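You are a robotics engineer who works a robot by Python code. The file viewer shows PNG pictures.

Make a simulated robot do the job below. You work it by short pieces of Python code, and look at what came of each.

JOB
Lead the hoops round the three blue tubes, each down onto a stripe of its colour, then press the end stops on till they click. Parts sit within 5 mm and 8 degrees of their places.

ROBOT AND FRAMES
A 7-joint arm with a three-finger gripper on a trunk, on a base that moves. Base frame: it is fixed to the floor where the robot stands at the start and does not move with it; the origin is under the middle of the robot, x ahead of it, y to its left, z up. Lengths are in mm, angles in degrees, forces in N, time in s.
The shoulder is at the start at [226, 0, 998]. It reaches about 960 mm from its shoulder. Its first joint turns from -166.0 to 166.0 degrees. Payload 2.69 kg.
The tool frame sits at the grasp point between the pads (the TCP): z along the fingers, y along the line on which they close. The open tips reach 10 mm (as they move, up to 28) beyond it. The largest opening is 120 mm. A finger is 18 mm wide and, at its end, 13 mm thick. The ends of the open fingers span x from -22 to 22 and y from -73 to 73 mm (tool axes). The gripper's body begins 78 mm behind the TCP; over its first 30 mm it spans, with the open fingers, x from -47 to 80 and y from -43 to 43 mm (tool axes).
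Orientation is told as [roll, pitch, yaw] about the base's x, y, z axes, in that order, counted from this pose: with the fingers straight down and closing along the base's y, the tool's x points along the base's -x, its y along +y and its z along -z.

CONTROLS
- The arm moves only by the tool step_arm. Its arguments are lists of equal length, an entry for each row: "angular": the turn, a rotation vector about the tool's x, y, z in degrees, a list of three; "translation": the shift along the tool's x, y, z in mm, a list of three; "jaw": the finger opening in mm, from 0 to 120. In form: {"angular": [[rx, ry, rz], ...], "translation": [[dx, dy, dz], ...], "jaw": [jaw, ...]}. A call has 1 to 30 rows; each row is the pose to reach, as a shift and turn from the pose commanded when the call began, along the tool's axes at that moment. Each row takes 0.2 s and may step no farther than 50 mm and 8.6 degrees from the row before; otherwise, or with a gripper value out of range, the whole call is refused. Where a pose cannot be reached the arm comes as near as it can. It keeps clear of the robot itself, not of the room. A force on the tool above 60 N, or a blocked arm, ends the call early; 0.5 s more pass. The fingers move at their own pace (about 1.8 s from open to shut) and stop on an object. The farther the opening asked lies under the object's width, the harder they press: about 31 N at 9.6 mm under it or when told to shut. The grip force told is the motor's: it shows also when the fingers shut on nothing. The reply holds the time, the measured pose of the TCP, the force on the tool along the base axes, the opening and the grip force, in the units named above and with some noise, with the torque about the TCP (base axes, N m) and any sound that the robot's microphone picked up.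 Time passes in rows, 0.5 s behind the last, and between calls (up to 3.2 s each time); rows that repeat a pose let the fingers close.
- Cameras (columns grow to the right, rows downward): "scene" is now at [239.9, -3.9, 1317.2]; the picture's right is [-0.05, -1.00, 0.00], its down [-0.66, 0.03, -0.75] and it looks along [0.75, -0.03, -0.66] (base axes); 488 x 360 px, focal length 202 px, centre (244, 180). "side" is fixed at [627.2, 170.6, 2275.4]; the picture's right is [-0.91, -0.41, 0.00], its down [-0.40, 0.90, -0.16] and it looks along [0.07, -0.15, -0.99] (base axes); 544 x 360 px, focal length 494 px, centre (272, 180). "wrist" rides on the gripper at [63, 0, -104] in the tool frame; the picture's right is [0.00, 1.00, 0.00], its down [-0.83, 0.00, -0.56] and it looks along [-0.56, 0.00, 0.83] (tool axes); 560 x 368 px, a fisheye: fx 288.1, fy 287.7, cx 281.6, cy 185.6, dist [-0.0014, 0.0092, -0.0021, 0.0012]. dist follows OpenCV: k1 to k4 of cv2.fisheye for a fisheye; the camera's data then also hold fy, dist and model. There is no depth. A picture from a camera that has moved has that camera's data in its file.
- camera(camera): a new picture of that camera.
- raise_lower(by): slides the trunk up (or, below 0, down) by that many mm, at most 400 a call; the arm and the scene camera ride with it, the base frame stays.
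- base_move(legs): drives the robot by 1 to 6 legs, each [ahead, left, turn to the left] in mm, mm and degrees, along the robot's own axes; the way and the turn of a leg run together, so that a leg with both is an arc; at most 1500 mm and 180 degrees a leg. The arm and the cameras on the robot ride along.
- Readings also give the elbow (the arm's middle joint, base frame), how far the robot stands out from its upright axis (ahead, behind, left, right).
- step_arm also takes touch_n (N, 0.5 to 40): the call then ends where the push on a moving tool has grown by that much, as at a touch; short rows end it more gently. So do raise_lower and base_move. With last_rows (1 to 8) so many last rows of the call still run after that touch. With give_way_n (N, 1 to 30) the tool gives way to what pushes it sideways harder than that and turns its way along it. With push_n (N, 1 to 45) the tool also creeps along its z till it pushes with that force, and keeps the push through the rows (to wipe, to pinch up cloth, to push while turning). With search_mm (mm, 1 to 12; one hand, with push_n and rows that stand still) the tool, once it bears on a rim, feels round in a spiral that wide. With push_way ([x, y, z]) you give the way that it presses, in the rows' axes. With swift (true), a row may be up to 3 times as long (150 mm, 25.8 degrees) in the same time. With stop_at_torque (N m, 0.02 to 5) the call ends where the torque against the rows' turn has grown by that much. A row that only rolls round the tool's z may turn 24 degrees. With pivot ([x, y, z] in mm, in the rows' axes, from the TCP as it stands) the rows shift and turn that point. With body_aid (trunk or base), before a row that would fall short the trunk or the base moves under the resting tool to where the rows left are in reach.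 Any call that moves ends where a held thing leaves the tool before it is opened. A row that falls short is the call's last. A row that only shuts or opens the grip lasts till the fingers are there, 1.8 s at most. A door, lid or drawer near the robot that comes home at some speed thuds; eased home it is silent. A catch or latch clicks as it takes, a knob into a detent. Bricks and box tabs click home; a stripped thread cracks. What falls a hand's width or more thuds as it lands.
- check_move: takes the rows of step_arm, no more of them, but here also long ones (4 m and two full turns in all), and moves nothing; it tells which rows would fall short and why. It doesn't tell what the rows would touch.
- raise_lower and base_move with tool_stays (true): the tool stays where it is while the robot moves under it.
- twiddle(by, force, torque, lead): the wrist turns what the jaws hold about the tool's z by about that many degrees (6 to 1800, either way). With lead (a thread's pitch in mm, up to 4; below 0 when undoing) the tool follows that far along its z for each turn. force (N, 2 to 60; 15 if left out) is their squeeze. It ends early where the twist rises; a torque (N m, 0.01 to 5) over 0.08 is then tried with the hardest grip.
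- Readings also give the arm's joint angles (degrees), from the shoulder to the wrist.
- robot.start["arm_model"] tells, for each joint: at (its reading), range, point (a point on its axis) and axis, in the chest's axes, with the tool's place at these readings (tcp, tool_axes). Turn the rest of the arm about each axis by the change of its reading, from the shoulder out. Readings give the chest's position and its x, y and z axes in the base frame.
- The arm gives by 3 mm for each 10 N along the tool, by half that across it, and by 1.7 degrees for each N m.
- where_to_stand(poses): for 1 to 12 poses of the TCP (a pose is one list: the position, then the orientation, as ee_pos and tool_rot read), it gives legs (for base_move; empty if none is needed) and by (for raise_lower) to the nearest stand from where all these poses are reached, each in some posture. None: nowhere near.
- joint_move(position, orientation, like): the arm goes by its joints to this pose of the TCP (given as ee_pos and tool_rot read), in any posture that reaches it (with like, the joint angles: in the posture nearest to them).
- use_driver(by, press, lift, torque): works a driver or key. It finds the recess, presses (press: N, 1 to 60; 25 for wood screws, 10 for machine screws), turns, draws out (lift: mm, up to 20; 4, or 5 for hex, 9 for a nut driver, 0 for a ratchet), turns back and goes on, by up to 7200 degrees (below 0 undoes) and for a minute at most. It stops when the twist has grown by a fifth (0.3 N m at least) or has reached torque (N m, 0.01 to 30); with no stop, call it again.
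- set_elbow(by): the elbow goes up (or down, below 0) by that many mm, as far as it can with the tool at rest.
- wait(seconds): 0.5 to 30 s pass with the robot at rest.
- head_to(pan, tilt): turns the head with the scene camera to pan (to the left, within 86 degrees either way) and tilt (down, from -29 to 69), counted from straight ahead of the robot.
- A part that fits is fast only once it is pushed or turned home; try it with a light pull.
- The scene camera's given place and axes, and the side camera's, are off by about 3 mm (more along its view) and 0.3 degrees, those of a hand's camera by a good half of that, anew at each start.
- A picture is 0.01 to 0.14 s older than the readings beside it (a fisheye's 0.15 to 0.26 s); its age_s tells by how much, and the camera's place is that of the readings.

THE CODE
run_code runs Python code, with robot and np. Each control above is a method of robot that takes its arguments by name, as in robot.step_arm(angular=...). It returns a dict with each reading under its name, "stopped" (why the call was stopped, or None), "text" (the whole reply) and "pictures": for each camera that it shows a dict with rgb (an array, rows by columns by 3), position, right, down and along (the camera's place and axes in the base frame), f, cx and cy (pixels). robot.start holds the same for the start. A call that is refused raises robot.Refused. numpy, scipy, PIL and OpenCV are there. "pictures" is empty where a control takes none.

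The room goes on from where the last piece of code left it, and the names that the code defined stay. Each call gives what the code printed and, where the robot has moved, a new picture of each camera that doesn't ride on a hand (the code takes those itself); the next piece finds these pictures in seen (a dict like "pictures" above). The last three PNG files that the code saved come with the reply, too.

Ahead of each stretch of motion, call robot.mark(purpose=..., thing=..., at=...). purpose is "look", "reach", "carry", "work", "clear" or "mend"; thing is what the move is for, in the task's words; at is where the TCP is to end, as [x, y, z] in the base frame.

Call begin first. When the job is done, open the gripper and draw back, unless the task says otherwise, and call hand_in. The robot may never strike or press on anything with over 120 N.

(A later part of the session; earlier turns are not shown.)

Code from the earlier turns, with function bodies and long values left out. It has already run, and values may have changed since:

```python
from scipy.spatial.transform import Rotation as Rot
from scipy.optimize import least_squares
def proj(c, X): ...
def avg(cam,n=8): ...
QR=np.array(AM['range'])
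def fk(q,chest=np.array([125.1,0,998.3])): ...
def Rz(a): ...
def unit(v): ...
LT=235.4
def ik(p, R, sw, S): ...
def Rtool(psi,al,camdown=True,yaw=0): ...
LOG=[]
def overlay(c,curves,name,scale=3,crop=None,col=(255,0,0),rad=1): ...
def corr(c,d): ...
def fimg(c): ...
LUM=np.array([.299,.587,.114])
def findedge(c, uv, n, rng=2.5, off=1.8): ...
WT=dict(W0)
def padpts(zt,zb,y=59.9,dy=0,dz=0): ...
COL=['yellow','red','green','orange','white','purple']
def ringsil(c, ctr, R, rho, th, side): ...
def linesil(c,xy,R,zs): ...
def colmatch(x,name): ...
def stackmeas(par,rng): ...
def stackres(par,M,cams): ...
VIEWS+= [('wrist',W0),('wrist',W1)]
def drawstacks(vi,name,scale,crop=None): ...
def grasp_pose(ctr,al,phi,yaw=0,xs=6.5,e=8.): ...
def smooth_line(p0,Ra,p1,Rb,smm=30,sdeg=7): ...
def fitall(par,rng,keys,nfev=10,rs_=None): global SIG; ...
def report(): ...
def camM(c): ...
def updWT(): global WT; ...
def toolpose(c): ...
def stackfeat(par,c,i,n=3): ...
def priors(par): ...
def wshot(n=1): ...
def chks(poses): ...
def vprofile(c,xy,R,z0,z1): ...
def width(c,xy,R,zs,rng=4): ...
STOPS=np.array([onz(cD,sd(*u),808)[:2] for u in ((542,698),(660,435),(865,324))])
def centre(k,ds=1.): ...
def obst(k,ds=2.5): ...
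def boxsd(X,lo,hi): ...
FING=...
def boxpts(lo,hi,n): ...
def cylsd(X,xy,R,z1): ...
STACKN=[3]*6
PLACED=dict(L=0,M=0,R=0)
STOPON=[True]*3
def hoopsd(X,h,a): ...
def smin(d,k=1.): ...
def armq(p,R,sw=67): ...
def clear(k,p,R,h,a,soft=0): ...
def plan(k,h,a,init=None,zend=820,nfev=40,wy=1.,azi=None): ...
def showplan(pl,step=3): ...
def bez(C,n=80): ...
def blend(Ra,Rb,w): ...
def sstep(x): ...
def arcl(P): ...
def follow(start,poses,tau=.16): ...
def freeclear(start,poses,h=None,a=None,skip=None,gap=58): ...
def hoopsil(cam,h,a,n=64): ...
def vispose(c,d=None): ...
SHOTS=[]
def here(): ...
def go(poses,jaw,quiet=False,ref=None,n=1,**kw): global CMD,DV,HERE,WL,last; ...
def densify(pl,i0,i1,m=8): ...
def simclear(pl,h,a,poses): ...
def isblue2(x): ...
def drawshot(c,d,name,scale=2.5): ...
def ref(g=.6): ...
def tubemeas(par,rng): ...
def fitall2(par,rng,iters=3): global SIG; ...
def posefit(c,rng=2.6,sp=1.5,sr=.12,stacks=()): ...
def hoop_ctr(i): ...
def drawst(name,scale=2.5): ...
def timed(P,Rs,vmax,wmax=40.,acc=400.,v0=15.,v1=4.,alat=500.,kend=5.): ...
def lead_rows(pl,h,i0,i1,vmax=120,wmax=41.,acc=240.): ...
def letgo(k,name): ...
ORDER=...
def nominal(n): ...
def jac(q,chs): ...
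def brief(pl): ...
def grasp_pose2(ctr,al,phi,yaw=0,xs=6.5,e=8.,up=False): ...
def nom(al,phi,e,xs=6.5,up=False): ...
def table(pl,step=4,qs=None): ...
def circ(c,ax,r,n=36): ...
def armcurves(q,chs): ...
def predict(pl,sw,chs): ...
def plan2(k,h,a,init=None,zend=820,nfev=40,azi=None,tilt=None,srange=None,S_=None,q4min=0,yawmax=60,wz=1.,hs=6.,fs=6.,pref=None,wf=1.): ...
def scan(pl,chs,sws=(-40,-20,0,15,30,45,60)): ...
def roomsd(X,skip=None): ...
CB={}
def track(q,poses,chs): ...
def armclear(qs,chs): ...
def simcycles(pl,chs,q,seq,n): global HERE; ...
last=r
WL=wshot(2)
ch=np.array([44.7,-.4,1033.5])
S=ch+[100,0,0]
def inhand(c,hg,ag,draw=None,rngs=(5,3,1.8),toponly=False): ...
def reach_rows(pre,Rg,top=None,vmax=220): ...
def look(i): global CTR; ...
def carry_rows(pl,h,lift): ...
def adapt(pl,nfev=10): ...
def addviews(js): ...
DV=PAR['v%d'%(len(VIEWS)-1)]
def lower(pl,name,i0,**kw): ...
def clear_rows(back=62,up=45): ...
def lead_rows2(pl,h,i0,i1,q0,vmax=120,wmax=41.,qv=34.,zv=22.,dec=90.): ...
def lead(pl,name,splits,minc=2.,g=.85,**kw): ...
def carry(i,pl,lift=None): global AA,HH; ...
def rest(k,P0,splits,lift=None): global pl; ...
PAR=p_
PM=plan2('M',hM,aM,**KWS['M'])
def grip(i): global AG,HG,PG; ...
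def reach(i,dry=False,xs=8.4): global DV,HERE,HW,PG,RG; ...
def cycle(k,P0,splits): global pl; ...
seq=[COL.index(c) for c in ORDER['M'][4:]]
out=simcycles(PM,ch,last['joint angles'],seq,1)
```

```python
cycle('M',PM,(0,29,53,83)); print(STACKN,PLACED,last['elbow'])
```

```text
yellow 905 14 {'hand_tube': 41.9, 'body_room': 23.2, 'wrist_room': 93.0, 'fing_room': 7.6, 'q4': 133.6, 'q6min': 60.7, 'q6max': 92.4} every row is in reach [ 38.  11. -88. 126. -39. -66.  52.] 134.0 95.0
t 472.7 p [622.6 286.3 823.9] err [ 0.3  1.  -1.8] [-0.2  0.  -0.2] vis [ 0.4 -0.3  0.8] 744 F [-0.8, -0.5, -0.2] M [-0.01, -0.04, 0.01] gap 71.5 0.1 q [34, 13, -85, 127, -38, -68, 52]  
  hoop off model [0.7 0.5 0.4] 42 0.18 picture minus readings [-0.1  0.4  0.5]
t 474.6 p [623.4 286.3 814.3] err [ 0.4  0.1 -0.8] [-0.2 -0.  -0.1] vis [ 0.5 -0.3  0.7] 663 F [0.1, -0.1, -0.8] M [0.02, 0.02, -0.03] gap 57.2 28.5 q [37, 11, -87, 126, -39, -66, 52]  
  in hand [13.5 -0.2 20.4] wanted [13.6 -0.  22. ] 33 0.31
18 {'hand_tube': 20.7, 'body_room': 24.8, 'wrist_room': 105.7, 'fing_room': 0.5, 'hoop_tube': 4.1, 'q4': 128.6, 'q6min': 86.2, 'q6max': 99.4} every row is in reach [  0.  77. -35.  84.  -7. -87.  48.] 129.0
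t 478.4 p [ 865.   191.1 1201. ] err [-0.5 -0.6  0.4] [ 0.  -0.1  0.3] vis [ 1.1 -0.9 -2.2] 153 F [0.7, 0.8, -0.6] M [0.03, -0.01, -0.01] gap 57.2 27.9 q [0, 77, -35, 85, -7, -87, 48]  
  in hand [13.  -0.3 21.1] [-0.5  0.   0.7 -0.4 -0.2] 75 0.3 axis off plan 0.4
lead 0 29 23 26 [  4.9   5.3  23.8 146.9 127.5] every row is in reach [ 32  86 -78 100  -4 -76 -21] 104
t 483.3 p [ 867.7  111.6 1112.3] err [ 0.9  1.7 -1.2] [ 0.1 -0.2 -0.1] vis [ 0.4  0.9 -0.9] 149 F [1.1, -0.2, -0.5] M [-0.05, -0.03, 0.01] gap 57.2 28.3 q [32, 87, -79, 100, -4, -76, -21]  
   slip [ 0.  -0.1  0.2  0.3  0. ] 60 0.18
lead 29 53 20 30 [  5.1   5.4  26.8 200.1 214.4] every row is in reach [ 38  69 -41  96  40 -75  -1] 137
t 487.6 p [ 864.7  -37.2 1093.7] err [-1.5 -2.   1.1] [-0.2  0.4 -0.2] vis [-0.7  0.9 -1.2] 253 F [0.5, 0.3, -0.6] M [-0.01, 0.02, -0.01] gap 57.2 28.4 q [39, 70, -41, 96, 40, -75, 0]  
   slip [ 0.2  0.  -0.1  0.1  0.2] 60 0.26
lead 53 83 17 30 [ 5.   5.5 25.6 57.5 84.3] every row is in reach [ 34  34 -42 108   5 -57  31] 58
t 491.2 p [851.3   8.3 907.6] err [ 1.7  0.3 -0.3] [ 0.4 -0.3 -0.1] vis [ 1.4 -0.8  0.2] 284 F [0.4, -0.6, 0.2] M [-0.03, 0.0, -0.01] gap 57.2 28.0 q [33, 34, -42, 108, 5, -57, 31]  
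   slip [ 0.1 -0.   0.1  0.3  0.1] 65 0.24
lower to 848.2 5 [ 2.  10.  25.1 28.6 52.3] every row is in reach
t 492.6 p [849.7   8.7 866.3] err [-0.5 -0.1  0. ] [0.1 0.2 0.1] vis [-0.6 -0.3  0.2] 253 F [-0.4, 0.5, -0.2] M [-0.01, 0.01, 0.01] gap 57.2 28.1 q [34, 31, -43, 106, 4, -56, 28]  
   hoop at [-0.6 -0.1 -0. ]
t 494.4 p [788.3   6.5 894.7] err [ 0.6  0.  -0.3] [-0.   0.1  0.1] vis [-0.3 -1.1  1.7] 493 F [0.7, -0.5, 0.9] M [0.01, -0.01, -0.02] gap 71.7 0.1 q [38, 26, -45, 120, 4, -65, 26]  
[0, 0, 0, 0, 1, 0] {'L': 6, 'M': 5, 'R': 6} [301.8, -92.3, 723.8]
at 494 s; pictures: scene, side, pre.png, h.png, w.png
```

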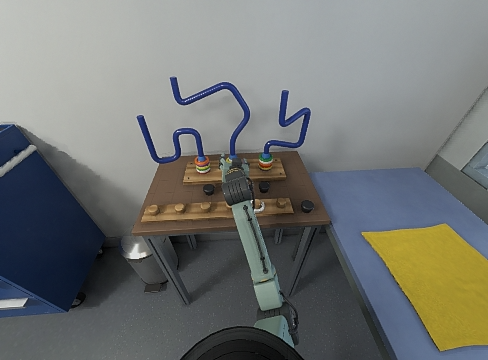

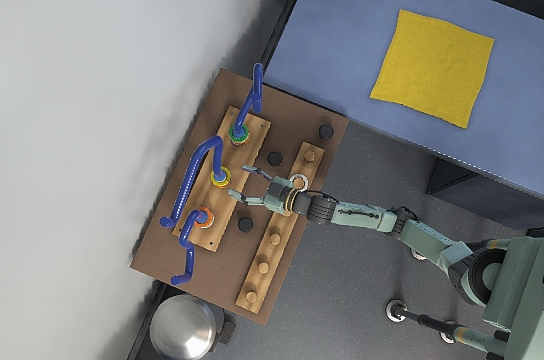

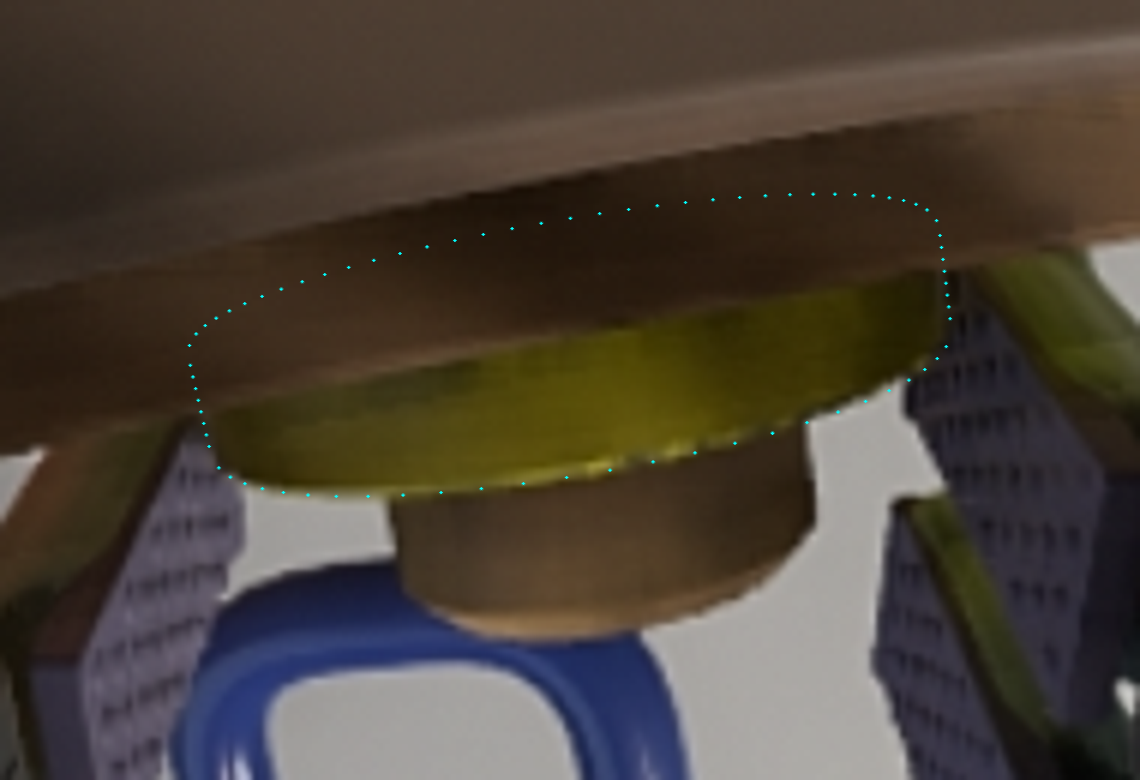

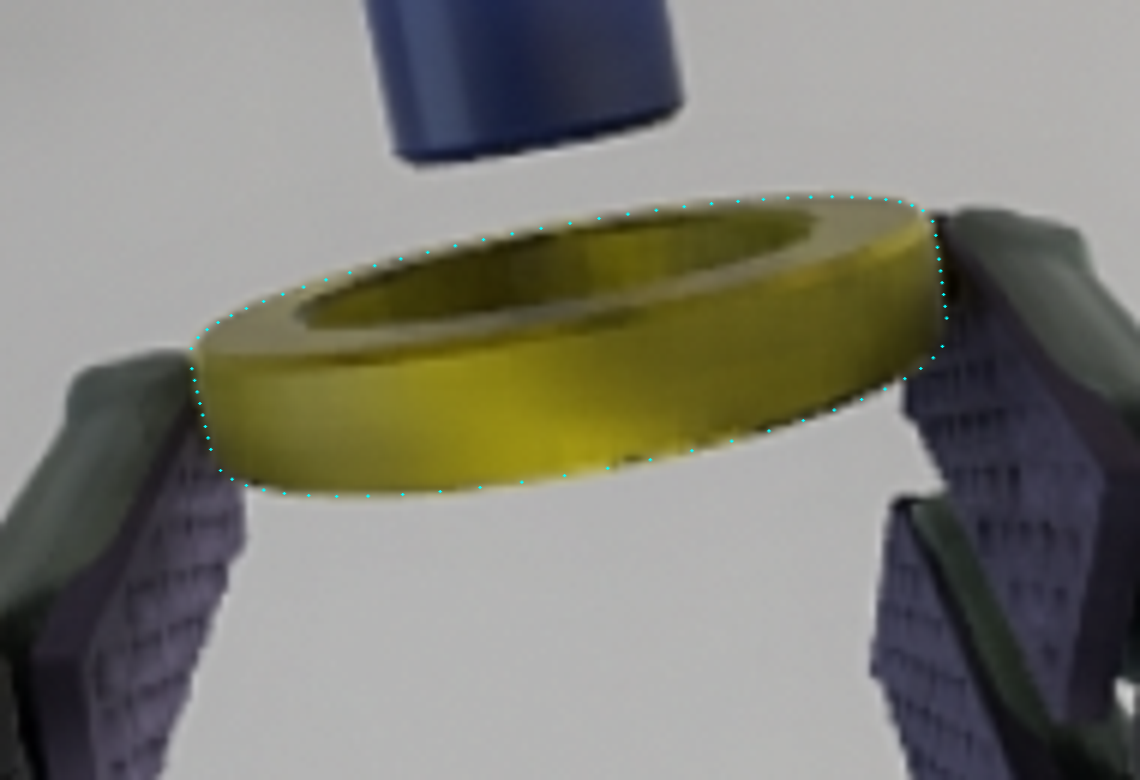

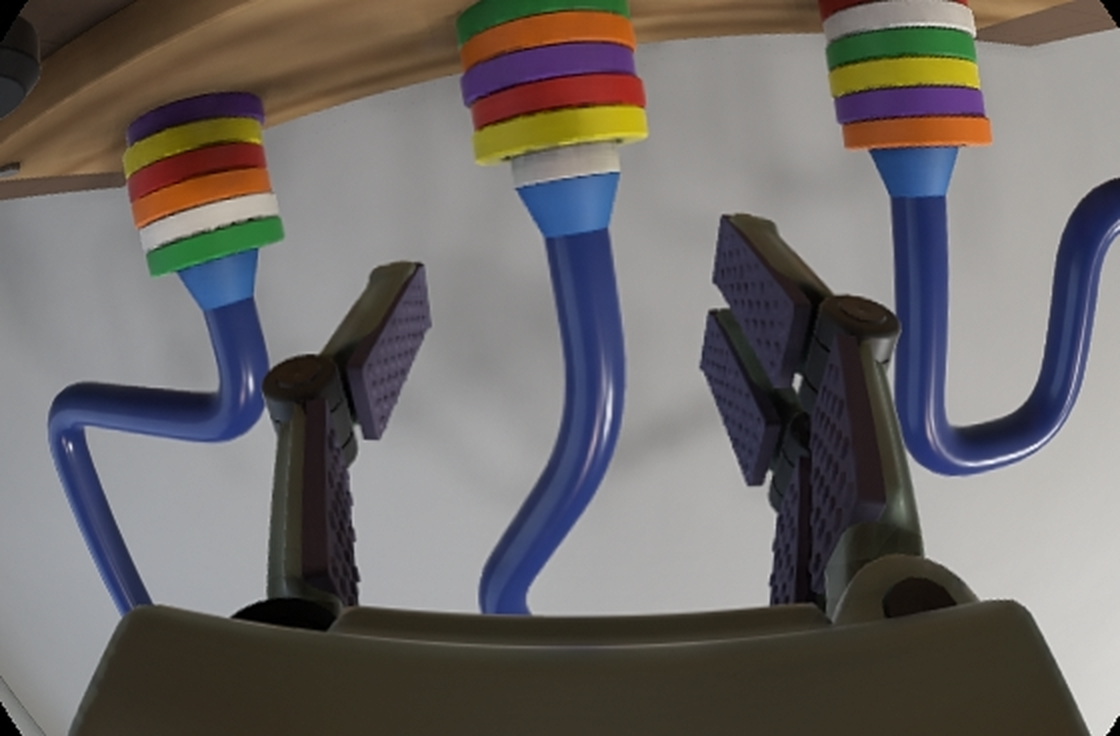

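```python
reach(4,dry=True)
ps=reach_rows(PG+[0,0,11],RG,905)+[(PG,RG)]
qs=track(last['joint angles'],ps,ch)
for q in qs: print(q.round(),fk(q,ch)[2][3].round())
print(QR.T)
```

```text
white 905 10 {'hand_tube': 43.2, 'body_room': 25.4, 'wrist_room': 91.7, 'fing_room': 7.5, 'q4': 141.7, 'q6min': 45.5, 'q6max': 61.5} every row is in reach [ 60. -16. -37. 139.  28. -57. -21.] 142.0 97.0
[ 40.  24. -45. 124.   5. -66.  24.] [290. -91. 715.]
[ 45.  18. -46. 130.   7. -67.  19.] [260. -79. 700.]
[ 51.  11. -45. 136.  10. -67.  12.] [222. -55. 684.]
[ 57.   1. -44. 141.  16. -65.   1.] [184. -15. 674.]
[ 60.  -7. -41. 142.  22. -63.  -8.] [157.  26. 673.]
[ 60. -11. -39. 142.  25. -61. -14.] [142.  49. 675.]
[ 60. -13. -39. 141.  26. -59. -17.] [137.  58. 677.]
[ 60. -14. -38. 140.  26. -59. -18.] [134.  61. 677.]
[ 60. -14. -38. 140.  26. -58. -18.] [133.  63. 677.]
[ 60. -14. -38. 140.  26. -58. -18.] [133.  63. 678.]
[ 60. -16. -37. 139.  28. -57. -21.] [128.  71. 679.]
[[-164.  -66. -147.    2. -164. -115. -172.]
 [ 164.  124.  147.  147.  164.  115.  172.]]
at 494 s; pictures: scene, side
```

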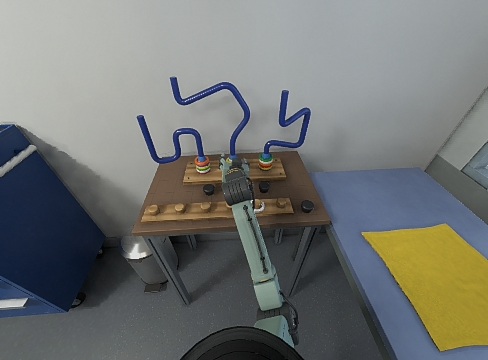

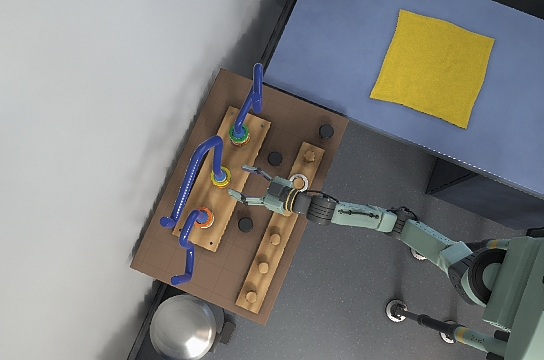

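```python
cycle('M',PM,(0,29,53,83)); print(STACKN,PLACED,last['elbow'])
```

```text
white 905 10 {'hand_tube': 43.2, 'body_room': 25.4, 'wrist_room': 91.7, 'fing_room': 7.5, 'q4': 141.7, 'q6min': 45.5, 'q6max': 61.5} every row is in reach [ 60. -16. -37. 139.  28. -57. -21.] 142.0 97.0
t 496.6 p [629.5 -71.5 827.1] err [-1.   0.8  1.4] [-0.6  0.  -0. ] vis [0.4 0.5 0.5] 753 F [0.6, -0.8, 0.9] M [0.0, -0.03, -0.02] gap 71.7 0.1 q [58, -14, -36, 140, 26, -58, -18]  
  hoop off model [-0.4 -0.5  0.4] 42 0.1 picture minus readings [-0.1 -0.1  0.2]
t 498.2 p [630.7 -72.4 814. ] err [ 0.6  0.1 -1. ] [ 0.4 -0.1 -0. ] vis [ 0.7 -0.1 -0.4] 688 F [-0.1, -0.4, -0.6] M [0.05, -0.01, -0.03] gap 55.9 25.1 q [58, -16, -35, 139, 28, -56, -20]  
  in hand [12.5 -0.2 21.4] wanted [13.6 -0.  22. ] 31 0.41
20 {'hand_tube': 20.1, 'body_room': 23.2, 'wrist_room': 101.5, 'fing_room': -0.1, 'hoop_tube': 5.3, 'q4': 142.7, 'q6min': 44.2, 'q6max': 94.7} every row is in reach [  3.  79. -40.  85.  -3. -88.  52.] 143.0
t 502.4 p [ 863.8  189.9 1201.8] err [-0.5 -2.2  2. ] [ 0.1 -0.1  0.1] vis [0.5 1.5 0.5] 152 F [0.8, -0.1, -0.5] M [0.04, -0.02, 0.02] gap 55.9 25.3 q [2, 78, -38, 85, -5, -88, 50]  
  in hand [12.5 -0.3 21.4] [ 0.  -0.   0.  -0.3 -0.3] 72 0.21 axis off plan 0.7
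lead 0 29 23 26 [  5.1   5.3  24.7 148.5 129.9] every row is in reach [ 33  89 -81 100  -2 -76 -17] 110
t 507.5 p [ 866.5  109.7 1112.5] err [ 0.1  0.3 -1.2] [ 0.2  0.2 -0. ] vis [ 0.2 -0.7 -0.1] 155 F [-0.3, -0.2, 0.2] M [0.0, 0.0, -0.02] gap 55.9 24.9 q [33, 90, -81, 100, -2, -77, -17]  
   slip [-0.5  0.   0.2 -0.9 -0.2] 57 0.28
lead 29 53 20 30 [  5.    5.4  27.1 201.1 214.9] every row is in reach [ 41  72 -45  96  43 -72   3] 151
t 511.9 p [ 865.3  -35.6 1093.4] err [-0.4  0.   1.1] [-0.4 -0.1  0.2] vis [ 0.6  0.9 -0.1] 254 F [0.0, -0.1, 0.1] M [0.0, 0.01, 0.01] gap 55.9 25.0 q [42, 72, -45, 96, 43, -72, 3]  
   slip [ 0.1 -0.   0.3  0.4  0.2] 56 0.21
lead 53 83 17 30 [ 5.   5.5 26.  57.1 83.3] every row is in reach [ 37  36 -48 108   5 -57  35] 60
t 515.5 p [849.    9.2 907.5] err [-0.1  1.2  0.1] [ 0.2 -0.4 -0.4] vis [ 0.8  0.6 -0.6] 297 F [0.9, 0.9, 0.1] M [-0.02, 0.0, 0.0] gap 55.9 25.2 q [37, 36, -47, 108, 5, -57, 35]  
   slip [ 0.1 -0.1  0.1  0.3  0. ] 65 0.18
lower to 858.5 4 [ 2.1 11.  25.6 36.3 58.2] every row is in reach
t 516.6 p [849.9   8.3 876. ] err [ 0.4 -0.3  0.2] [-0.   0.2  0.1] vis [0.4 1.7 0.1] 271 F [0.0, -0.7, 0.0] M [-0.01, -0.01, 0.0] gap 55.9 24.8 q [38, 35, -49, 107, 4, -56, 34]  
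   hoop at [ 0.3 -0.3  0.1]
t 518.6 p [789.4   5.4 893.7] err [ 1.5 -0.6 -1.3] [-0.1  0.1  0.1] vis [-0.6 -0.5  1.2] 478 F [0.5, 0.6, -0.3] M [-0.03, 0.05, -0.03] gap 71.7 0.0 q [43, 28, -50, 120, 5, -64, 30]  
[0, 0, 0, 0, 0, 0] {'L': 6, 'M': 6, 'R': 6} [303.7, -108.1, 722.1]
at 519 s; pictures: scene, side, pre.png, h.png, w.png
```

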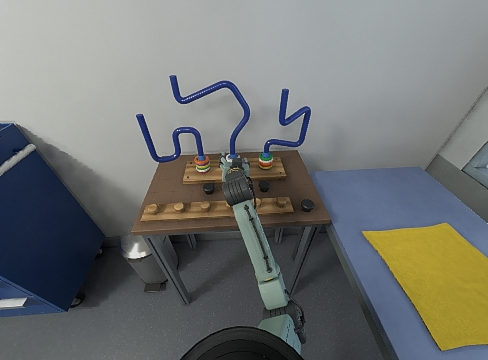

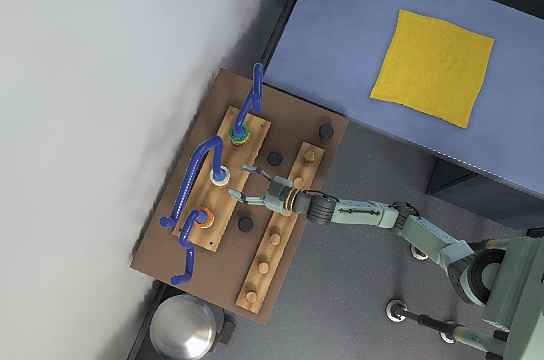

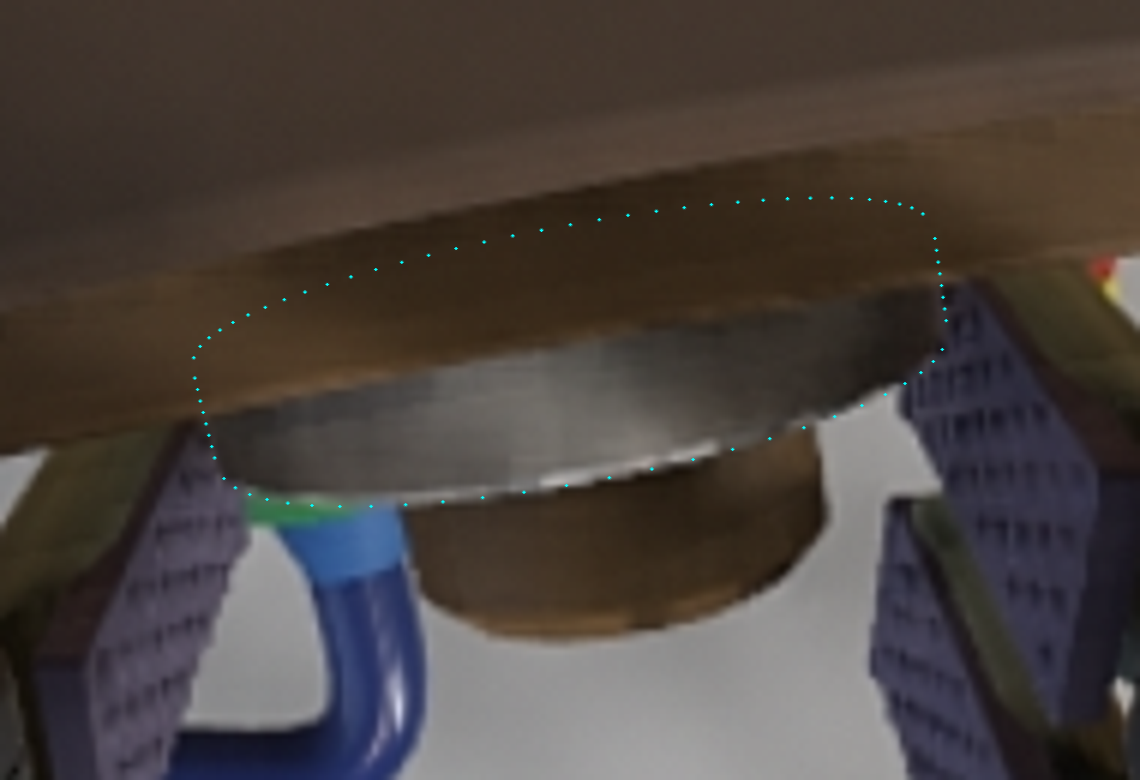

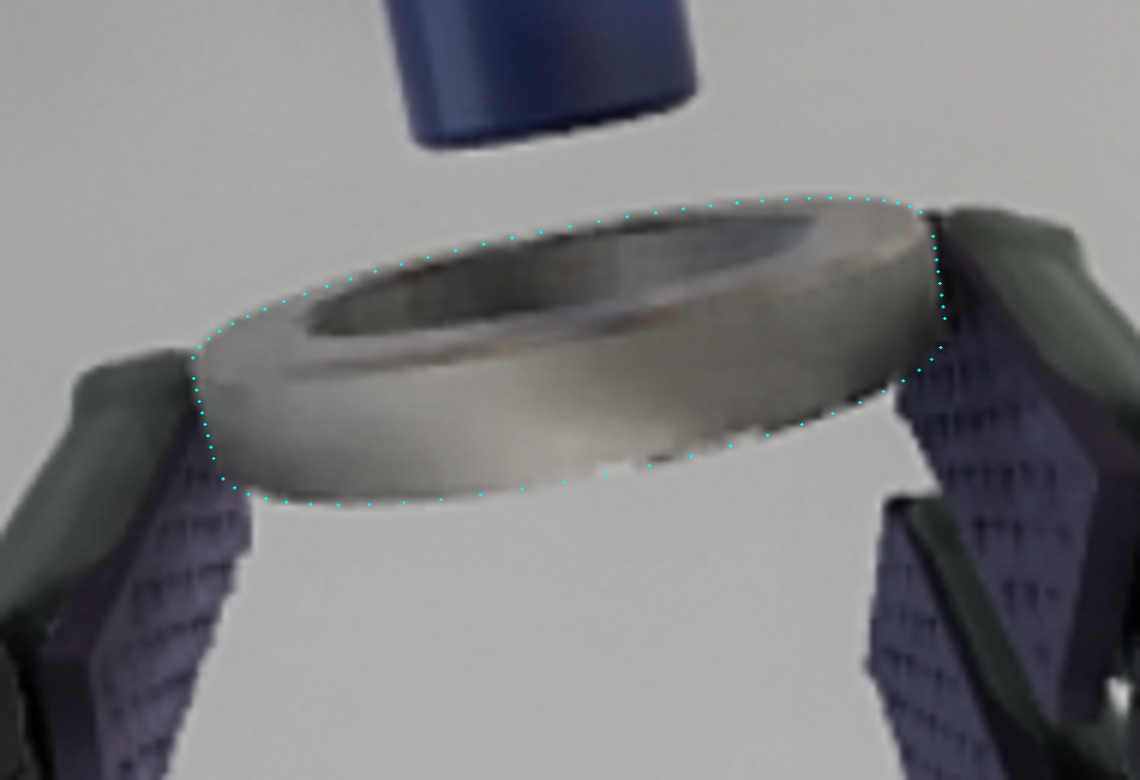

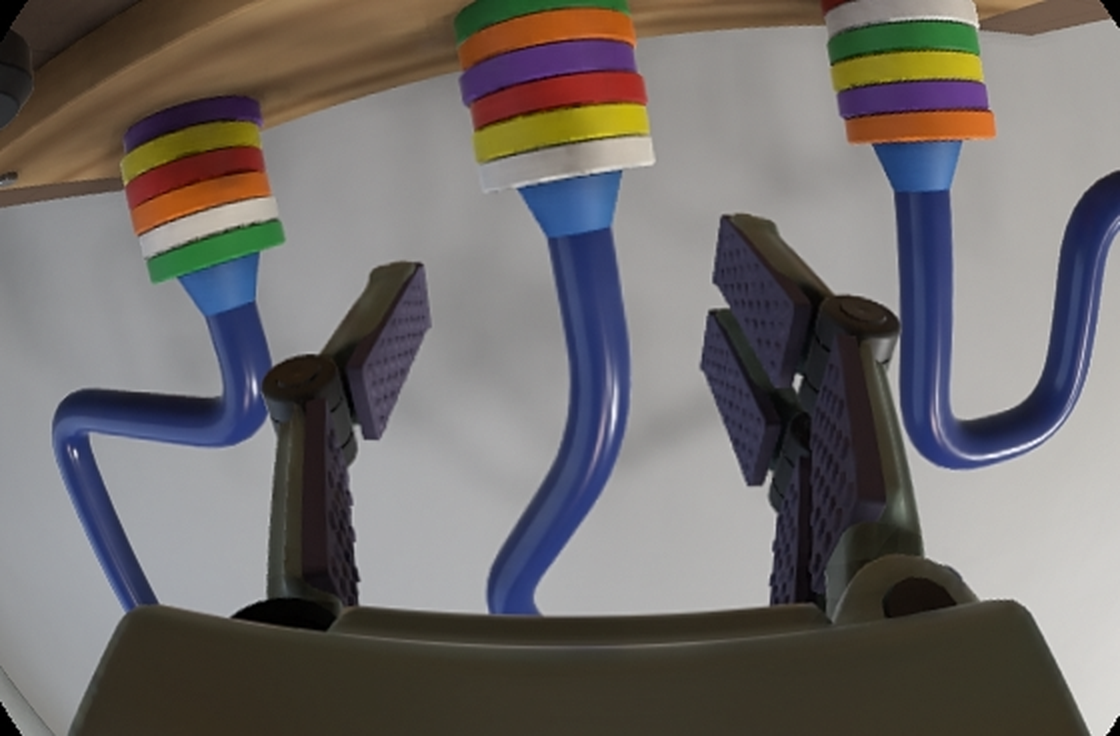

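```python
from PIL import Image,ImageDraw
print(STOPS)
def shotcam(j):
    c,d,ne=SHOTS[j]; return corr(corr(c,PAR['cwrist']),d)
cands={0:[],1:[],2:[]}
for j in range(len(SHOTS)):
    cc=shotcam(j)
    for s in range(3):
        X=np.r_[STOPS[s][:2],795.]; d=X-cc['position']
        if d@cc['along']<20: continue
        uv=proj(cc,X[None])[0]; D=np.linalg.norm(d); r=288*30/D
        if r<uv[0]<560-r and r*.8<uv[1]<300-r and D<330: cands[s].append((round(D),j,uv.round().astype(int).tolist(),round(cc['position'][2])))
for s in range(3): print(s,sorted(cands[s]))
for i,(ty,c) in enumerate(VIEWS): print(i,ty,c['position'].round(),end=';')
```

```text
[[ 744.33  107.58]
 [ 745.29 -110.  ]
 [ 637.26 -253.  ]]
0 [(233, 87, [278, 79], 785), (234, 13, [280, 103], 805), (234, 86, [279, 91], 775), (234, 95, [280, 102], 775), (235, 85, [277, 75], 788), (237, 94, [277, 88], 787), (242, 12, [280, 72], 832), (247, 102, [386, 72], 788), (247, 103, [389, 87], 775), (248, 38, [386, 107], 806), (248, 69, [387, 71], 787), (248, 70, [386, 87], 775), (249, 34, [389, 111], 805), (250, 37, [385, 110], 804), (251, 36, [389, 81], 829), (253, 62, [172, 100], 777), (255, 61, [169, 87], 789), (255, 118, [173, 109], 789), (255, 119, [175, 122], 775), (256, 33, [385, 73], 836), (288, 135, [475, 79], 775), (289, 134, [473, 68], 788), (290, 54, [66, 125], 776), (290, 78, [476, 91], 776), (290, 127, [72, 156], 775), (291, 77, [475, 76], 789), (291, 126, [70, 146], 785), (292, 6, [474, 117], 805), (292, 53, [64, 111], 790), (297, 5, [471, 87], 833), (299, 20, [89, 114], 809), (307, 19, [96, 86], 833)]
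1 [(233, 44, [346, 73], 788), (233, 110, [341, 75], 789), (234, 27, [346, 105], 806), (234, 111, [343, 90], 776), (235, 6, [233, 105], 805), (235, 45, [345, 86], 777), (235, 77, [230, 79], 789), (235, 78, [233, 95], 776), (235, 134, [230, 95], 788), (235, 135, [233, 111], 775), (243, 5, [232, 71], 833), (243, 26, [344, 70], 835), (267, 34, [136, 114], 805), (267, 38, [132, 110], 806), (267, 69, [131, 96], 787), (267, 102, [134, 120], 788), (268, 37, [133, 112], 804), (268, 103, [140, 135], 775), (269, 36, [135, 84], 829), (270, 70, [133, 108], 775), (275, 33, [136, 76], 836), (320, 13, [61, 119], 805), (323, 86, [65, 126], 775), (323, 87, [62, 117], 785), (324, 85, [61, 112], 788), (324, 95, [71, 155], 775), (325, 94, [68, 143], 787), (328, 12, [66, 92], 832)]
2 [(152, 27, [90, 103], 806), (152, 44, [91, 113], 788), (154, 45, [95, 134], 777), (155, 110, [92, 139], 789), (156, 111, [99, 163], 776), (162, 26, [97, 47], 835)]
0 side [ 627.  171. 2275.];1 scene [ 240.   -4. 1317.];2 scene [  94.   -4. 1317.];3 scene [  94.   -4. 1317.];4 scene [  93.   -4. 1317.];5 wrist [461. 170. 940.];6 wrist [ 444.  217. 1104.];7 wrist [ 296.  217. 1104.];8 wrist [470. 201. 816.];9 wrist [510. 201. 804.];10 wrist [ 688.  314. 1072.];11 wrist [716. 208. 890.];12 wrist [729. 225. 988.];13 wrist [734. 161. 877.];14 wrist [735. 175. 815.];15 wrist [675. 187. 856.];16 wrist [508. -68. 834.];17 wrist [513. -69. 805.];18 wrist [510. 110. 806.];19 wrist [508. 292. 808.];20 wrist [ 510. -161.  833.];21 wrist [ 517. -160.  805.];22 wrist [512.  21. 804.];23 wrist [512.  22. 827.];24 wrist [510.  22. 803.];25 wrist [512.  22. 805.];26 wrist [ 684.  312. 1072.];27 wrist [ 688.  314. 1070.];28 wrist [ 517. -158.  776.];29 wrist [ 688. -187. 1125.];30 wrist [ 731. -296. 1049.];31 wrist [ 767. -348.  906.];32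 wrist [ 740. -311. 1086.];33 wrist [ 768. -335.  868.];34 wrist [513.  22. 787.];35 wrist [ 768. -336.  869.];36 wrist [ 682. -197.  858.];37 wrist [511. 114. 776.];38 wrist [ 683. -189.  857.];
at 519 s; pictures: none, as the robot has not moved
```

```python
import cv2
def rect(cc,rgb,X,half=45,n=380):
    # upright virtual pinhole view of the plane through X facing the camera
    d=X-cc['position']; f=unit(d); rt=unit(np.cross(f,[0,0,1.])); up=np.cross(rt,f)
    g=np.linspace(-half,half,n); U,V=np.meshgrid(g,-g); P=X+U[...,None]*rt+V[...,None]*up
    uv=proj(cc,P.reshape(-1,3)).reshape(n,n,2).astype(np.float32)
    im=cv2.remap(np.asarray(rgb,np.float32),uv[...,0],uv[...,1],cv2.INTER_CUBIC)
    return np.clip(255*(np.clip(im,0,255)/255)**.6,0,255).astype(np.uint8)
sel=[(2,26),(2,27),(2,110),(2,111),(1,26),(1,5),(1,134),(1,110),(0,12),(0,19),(0,118),(0,126)]
ims=[rect(shotcam(j),SHOTS[j][0]['rgb'],np.r_[STOPS[s],795.]) for s,j in sel]
Image.fromarray(np.vstack([np.hstack(ims[k:k+4]) for k in (0,4,8)])).save('m.png')
```

```text
at 519 s; pictures: m.png
```

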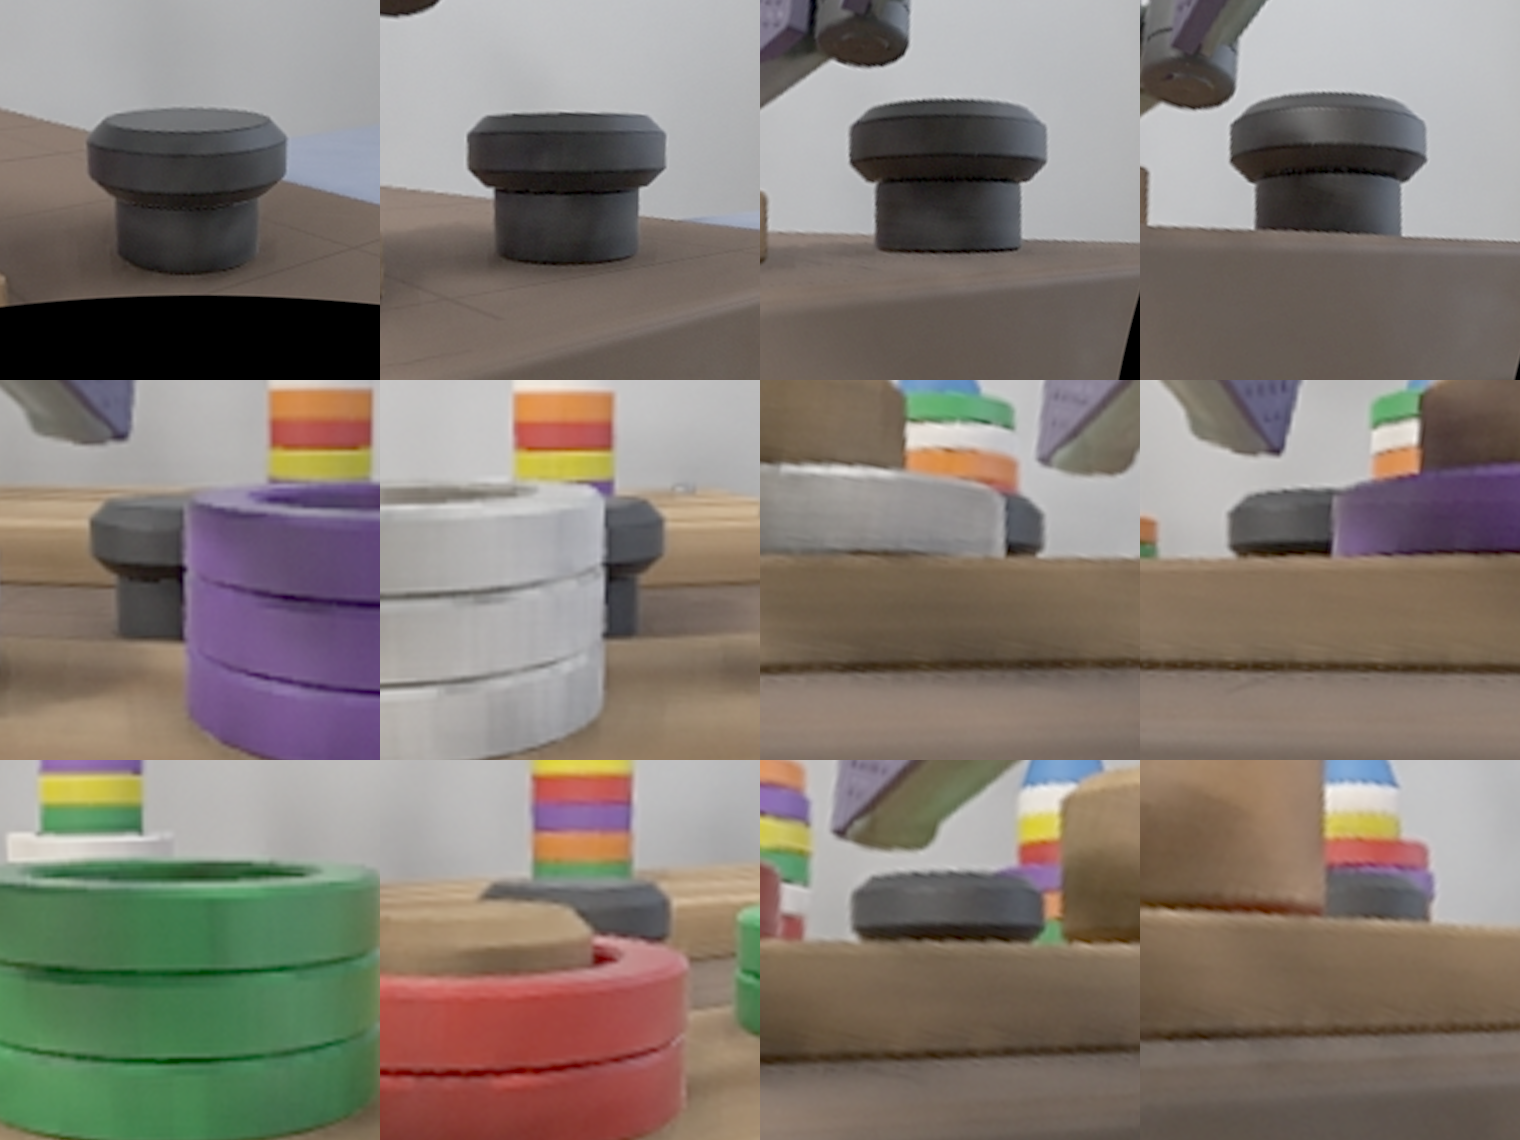

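```python
from scipy.spatial import ConvexHull
CAP=np.array([17.,23.,19.,17.,21.,29.,33.])  # r neck, r head, r chamfer, h neck, h0, h1, top
TH=np.linspace(0,2*np.pi,120,endpoint=False)
def circ(b,a,r,h):
    u=unit(np.cross(a,[0.013,1,0.007])); v=np.cross(a,u); return b+a*h+r*(np.cos(TH)[:,None]*u+np.sin(TH)[:,None]*v)
def cappts(b,a,C):
    return [np.vstack([circ(b,a,C[2],C[3]),circ(b,a,C[1],C[4]),circ(b,a,C[1],C[5]),circ(b,a,C[2],C[6])]),np.vstack([circ(b,a,C[0],0),circ(b,a,C[0],C[3])])]
def hullsd(H,P):
    e=np.roll(H,-1,0)-H; n=np.c_[e[:,1],-e[:,0]]; n/=np.linalg.norm(n,axis=1,keepdims=True)+1e-12
    return ((P@n.T)-np.sum(n*H,1)).max(1)
def caphulls(cam,b,a,C):
    out=[]
    for X in cappts(b,a,C):
        uv=proj(cam,X); out.append(uv[ConvexHull(uv).vertices])
    return out
def capmeas(cam,c,b,a,C,rng,step=1.5,lummax=95,gmin=5,off=1.8):
    Hs=caphulls(cam,b,a,C); o_=[]
    for k,H in enumerate(Hs):
        Q=np.vstack([H,H[:1]]); s=np.r_[0,np.cumsum(np.linalg.norm(np.diff(Q,axis=0),axis=1))]; ss=np.arange(0,s[-1],step)
        f=lambda t:np.c_[np.interp(t%s[-1],s,Q[:,0]),np.interp(t%s[-1],s,Q[:,1])]
        uv=f(ss); t=f(ss+.7)-f(ss-.7); n=np.c_[t[:,1],-t[:,0]]; n/=np.linalg.norm(n,axis=1,keepdims=True)
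        o,ci,co,g=findedge(c,uv,n,rng,off); li,lo=ci@LUM,co@LUM
        ok=(hullsd(Hs[1-k],uv)>1.2)&(g>gmin)&(li<lummax)&(lo>li+6)&((ci.max(1)-ci.min(1))<16)
        o_.append(uv[ok]+o[ok,None]*n[ok])
    return o_
def capres(cam,b,a,C,m,bias=-.18):
    return np.concatenate([hullsd(H,P)-bias for H,P in zip(caphulls(cam,b,a,C),m)])
rob=lambda r,s=.3:np.sign(r)*np.sqrt(np.log1p((r/s)**2))
UP=np.array([0,0,1.])
obs=[(2,j) for j in (26,27,44,45,110)]+[(1,j) for j in (26,5,134,110,111,135,102,103)]+[(0,j) for j in (19,118,119,126,102,103,134,94)]
for j in range(len(SHOTS)):
    cc=shotcam(j)
    for s in range(3):
        X=np.r_[STOPS[s][:2],795.]; d=X-cc['position']; uv=proj(cc,X[None])[0]
        if cc['position'][2]>900 and d@cc['along']>20 and 30<uv[0]<530 and 25<uv[1]<290: print(s,j,uv.round(),np.linalg.norm(d).round(),end='; ')
side=avg('side',8); sidec=corr(side,PAR['cside'])
cams=[(s,shotcam(j),SHOTS[j][0],-.18) for s,j in obs]+[(s,sidec,side,-.12) for s in range(3)]
x=np.r_[STOPS.ravel(),779.5,CAP]
for rg in (4,2.5,1.6):
    ms=[capmeas(cc,c,np.r_[x[2*s:2*s+2],x[6]],UP,x[7:],rg if c is not side else min(rg,2),step=1.5 if c is not side else .8) for s,cc,c,b in cams]
    def f(y):
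        return np.concatenate([rob(capres(cc,np.r_[y[2*s:2*s+2],y[6]],UP,y[7:],m,b))*.5 for (s,cc,c,b),m in zip(cams,ms)]+[(y[7:]-CAP)/2,[(y[6]-779)/1.]])
    x=least_squares(f,x,diff_step=1e-5).x; print(x.round(2))
ims=[]
for (s,cc,c,b),m in zip(cams,ms):
    r=capres(cc,np.r_[x[2*s:2*s+2],x[6]],UP,x[7:],m,b); print(s,len(r),np.median(np.abs(r)).round(2) if len(r) else 0,np.median(r).round(2) if len(r) else 0,end=' | ')
XC=x
```

```text
[ 742.51  108.87  744.66 -108.7   636.51 -251.71  780.71   17.07   23.16   18.83   15.87   20.3    27.2    31.86]
[ 742.63  108.9   744.65 -108.73  636.47 -251.69  780.71   17.06   23.13   18.8    15.94   19.74   27.29   31.86]
[ 742.61  108.94  744.71 -108.71  636.53 -251.75  780.7    17.1    23.17   18.78   15.89   20.15   27.24   31.87]
2 173 0.28 -0.04 | 2 184 0.4 0.07 | 2 187 0.45 0.24 | 2 139 0.5 0.05 | 2 127 0.46 -0.24 | 1 59 0.62 -0.59 | 1 41 0.33 -0.26 | 1 19 0.15 0.09 | 1 41 0.32 0.27 | 1 0 0 0 | 1 0 0 0 | 1 6 0.87 0.67 | 1 0 0 0 | 0 22 0.47 -0.18 | 0 56 0.33 -0.26 | 0 0 0 0 | 0 9 0.43 -0.2 | 0 57 0.31 -0.28 | 0 0 0 0 | 0 19 0.16 0.0 | 0 0 0 0 | 0 50 0.22 0.11 | 1 45 0.24 -0.05 | 2 42 0.3 0.16 |
at 519 s; pictures: none, as the robot has not moved
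```

```python
CAP=np.array([17.,23.,19.,16.,20.,28.,32.]); ZC=780.4; STOPS=XC[:6].reshape(3,2).copy()
HC=np.array([6.7,0,18.]); AL=50
RS=lambda yaw,al=None: Rz(yaw)@Rtool(0,al or AL)
print(last['chest position'])
TIP={k:PAR['V'+k][0].copy() for k in 'LMR'}; print(TIP)
def toolfor(base,R,hb=None):
    return base+24*UP-R@HC if hb is None else base-R@hb
def stop_reach_rows(pre,Rg,vmax=200):
    p0,Ra=here(); zt=Rg[:,2]
    C=bez([p0,p0+(pre-p0)*[.5,.3,0]+[-25,0,0]+[0,0,max(0,pre[2]+60-p0[2])],pre-zt*20+UP*45,pre],70); s=arcl(C)
    return timed(C,blend(Ra,Rg,sstep(s/s[-1]*1.15)),vmax,acc=450,v0=50,v1=3,kend=4)[0]
q=np.array(last['joint angles'])
for s,k,yg,yt in ((0,'L',10,22),(1,'M',-3,14),(2,'R',-22,-14)):
    Rg=RS(yg); pg=toolfor(np.r_[STOPS[s],ZC],Rg); Rt=RS(yt); pt=toolfor(TIP[k]+UP*8,Rt); ph=toolfor(TIP[k]-UP*25,Rt)
    STOPON[s]=False
    print(k,pg.round(),freeclear((pg,Rg),[(pg,Rg)],gap=64),pt.round(),freeclear((pt,Rt),[(ph,Rt)],gap=64),np.linalg.norm(pt-LT*Rt[:,2]-S).round())
    STOPON[s]=True
    for p_,R_ in ((pg,Rg),(pt,Rt),(ph,Rt)):
        print('   ',[ (sw,np.round([x for x in ik(p_,R_,sw,S) if x[5]<0 and x[1]>0][0]).astype(int).tolist()) for sw in (0,30,60,90)])
```

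```text
[45.9, 0.6, 1029.0]
{'L': array([ 820.02,  310.25, 1069.7 ]), 'M': array([ 883.  ,  191.59, 1170.  ]), 'R': array([ 821.07, -164.55, 1141.5 ])}
L [736. 108. 822.] {'hand_tube': 82.1, 'body_room': 16.0, 'wrist_room': 110.8, 'fing_room': 8.7, 'q4': 114.0, 'q6min': 82.1, 'q6max': 82.1} [ 814.  308. 1120.] {'hand_tube': 21.0, 'body_room': 277.4, 'wrist_room': 369.3, 'fing_room': 224.9, 'q4': 69.8, 'q6min': 88.7, 'q6max': 89.9} 644.0
    [(0, [-10, 29, 0, 114, 0, -103, 0]), (30, [30, 40, -50, 114, 21, -99, 25]), (60, [44, 63, -76, 114, 39, -86, 47]), (90, [47, 88, -93, 114, 51, -68, 65])]
    [(0, [-25, 82, 0, 66, -2, -107, 2]), (30, [-10, 86, -27, 66, 27, -104, 18]), (60, [3, 96, -52, 66, 55, -93, 31]), (90, [10, 110, -76, 66, 80, -78, 37])]
    [(0, [-25, 77, 0, 70, -2, -107, 2]), (30, [-9, 81, -28, 70, 27, -103, 19]), (60, [4, 92, -54, 70, 53, -92, 32]), (90, [12, 108, -77, 70, 78, -76, 39])]
M [ 738. -108.  822.] {'hand_tube': 90.8, 'body_room': 16.0, 'wrist_room': 112.4, 'fing_room': 8.7, 'q4': 113.3, 'q6min': 77.1, 'q6max': 77.1} [ 877.  190. 1220.] {'hand_tube': 21.0, 'body_room': 341.8, 'wrist_room': 438.2, 'fing_room': 297.7, 'q4': 45.4, 'q6min': 88.5, 'q6max': 88.6} 708.0
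    [(0, [13, 29, 0, 113, 6, -103, -6]), (30, [53, 41, -50, 113, 27, -96, 18]), (60, [67, 63, -76, 113, 43, -81, 39]), (90, [69, 88, -93, 113, 55, -62, 56])]
    [(0, [-15, 104, 0, 35, 0, -99, 0]), (30, [-6, 106, -26, 35, 29, -97, 9]), (60, [2, 111, -53, 35, 58, -90, 16]), (90, [6, 120, -80, 35, 87, -82, 18])]
    [(0, [-15, 96, 0, 46, 0, -102, 0]), (30, [-3, 99, -26, 46, 29, -99, 12]), (60, [6, 106, -52, 46, 58, -91, 20]), (90, [11, 116, -78, 46, 85, -80, 24])]
R [ 631. -249.  822.] {'hand_tube': 194.2, 'body_room': 60.6, 'wrist_room': 153.7, 'fing_room': 2.8, 'q4': 124.7, 'q6min': 81.9, 'q6max': 81.9} [ 815. -163. 1192.] {'hand_tube': 21.0, 'body_room': 333.4, 'wrist_room': 425.8, 'fing_room': 265.6, 'q4': 73.5, 'q6min': 95.1, 'q6max': 96.1} 636.0
    [(0, [29, 23, 0, 125, 5, -108, -4]), (30, [77, 37, -56, 125, 26, -101, 22]), (60, [90, 61, -79, 125, 41, -86, 45]), (90, [92, 88, -94, 125, 51, -67, 63])]
    [(0, [14, 88, 0, 68, 0, -116, 0]), (30, [30, 92, -25, 68, 32, -112, 18]), (60, [43, 102, -48, 68, 60, -100, 30]), (90, [52, 116, -71, 68, 85, -84, 35])]
    [(0, [14, 83, 0, 74, 0, -116, 0]), (30, [31, 87, -26, 74, 32, -112, 19]), (60, [45, 98, -49, 74, 59, -99, 32]), (90, [54, 113, -71, 74, 83, -82, 38])]
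at 519 s; pictures: none, as the robot has not moved
```

```python
print(last['text'][-420:])
ch=np.array([45.5,0.,np.mean([l['chest position'][2] for l in LOG[-2:]])]); S=ch+[100,0,0]; print(ch,[l['chest position'][2] for l in LOG[-8:]])
def capfit(c,bg,ag,draw=None,rngs=(5,3,1.8),sb=(3,3,3),sa=.3,lummax=110):
    # cap base and axis in the tool frame
    cam=corr(WT,PAR['cwrist']); fimg(c); x=np.zeros(5)
    def dec(x):
        a=Rot.from_rotvec([0,x[3],0],degrees=True).apply(ag); a=unit(a+[0,np.radians(x[4]),0]); return bg+24*ag+x[:3]-24*a,a
    for rg in rngs:
        m=capmeas(cam,c,*dec(x),CAP,rg,lummax=lummax,gmin=3)
        x=least_squares(lambda y:np.r_[rob(capres(cam,*dec(y),CAP,m)),y/np.r_[sb,sa,sa]],x).x
    b,a=dec(x); r=capres(cam,b,a,CAP,m)
    if draw:
        cam['rgb']=(255*(np.clip(c['rgb'],0,255)/255.)**.65).astype(np.uint8); Hs=caphulls(cam,b,a,CAP); u0=np.vstack(Hs).mean(0).round().astype(int)
        overlay(cam,[np.vstack(m)],draw,6,(u0[0]-95,max(0,u0[1]-85),u0[0]+95,u0[1]+60),(0,255,255))
    return b,a,x,len(r),np.median(np.abs(r))
def reach_stop(s,yaw,gap=64,rowsf=stop_reach_rows,dry=False,minf=4):
    global PG,RG,CB
    RG=RS(yaw); PG=toolfor(np.r_[STOPS[s],ZC],RG); ps=rowsf(PG+UP*11,RG)
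    STOPON[s]=False; fc=freeclear(here(),ps+[(PG,RG)],gap=gap); STOPON[s]=True
    tx=chks(ps+[(PG,RG)]); qs=track(last['joint angles'],ps+[(PG,RG)],ch); ac=armclear(qs,ch).min(); print(len(ps),fc,tx,qs[-1].round(),ac.round())
    # room of the open fingers to the stop itself
    p,R=follow(here(),ps); X=np.vstack(cappts(np.r_[STOPS[s],ZC],UP,CAP)); Xa=np.einsum('nmi,nij->nmj',X[None]-p[:,None],R); dy=np.array([0,(gap-58)/2,0])
    dd=np.min([boxsd(Xa,np.array(lo)+dy*np.sign(lo[1]),np.array(hi)+dy*np.sign(lo[1])) for lo,hi in FING],0).min(); print('  fingers to stop',dd.round(1))
    assert min(fc['hand_tube'],fc['body_room'],fc['wrist_room'])>8 and fc['fing_room']>minf and 'every' in tx and ac>15 and dd>3.5
    if dry: return
    robot.mark(purpose='reach',thing='end stop',at=PG.round().tolist())
    r=go(ps,gap,n=3,ref=ref()); assert not r['stopped']
    p,R=here(); b,a,x,n_,md=capfit(WL,R.T@(np.r_[STOPS[s],ZC]-p),R.T@UP,'pre.png'); CB=p+R@b; print('  stop off model',(CB-np.r_[STOPS[s],ZC]).round(1),n_,round(md,2)); drawshot(WL,DV,'w.png')
reach_stop(0,10)
```

```text
gripper_force: 0.0
joint angles: [42.9, 28.3, -50.0, 120.0, 4.7, -63.6, 29.6]
elbow: [303.7, -108.1, 722.1]
joints allow a turn about the tool's z of: [160.0, -320.0]
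trunk travel left (down, up): [-607.0, 6.0]
robot x, y, heading: [-83.2, -0.4, 0.0]
stands out: [898.0, 306.0, 306.0, 306.0]
chest position: [45.9, 0.6, 1029.0]
chest axes: [[1.0, 0.0, 0.0], [0.0, 1.0, 0.0], [0.0, 0.0, 1.0]]
head pan, tilt: [-2.6, 41.4]
[  45.5    0.  1029. ] [1033.4, 1033.4, 1031.8, 1033.1, 1031.2, 1028.5, 1029.0, 1029.0]
11 {'hand_tube': 39.8, 'body_room': 16.1, 'wrist_room': 88.2, 'fing_room': 8.8, 'q4': 123.9, 'q6min': 59.5, 'q6max': 84.4} every row is in reach [ 31.  42. -52. 114.  23. -98.  27.] 74.0
  fingers to stop 8.0
t 521.0 p [734.6 106.9 835.3] err [-1.7 -0.9  1.8] [-0.1 -0.2 -0. ] vis [ 0.9  1.  -1.3] 105 F [0.2, 0.1, -0.6] M [0.0, 0.0, -0.03] gap 63.6 0.0 q [31, 44, -52, 115, 24, -100, 28]  
  stop off model [ 1.6  0.3 -1.6] 177 0.18
at 521 s; pictures: scene, side, pre.png, w.png
```

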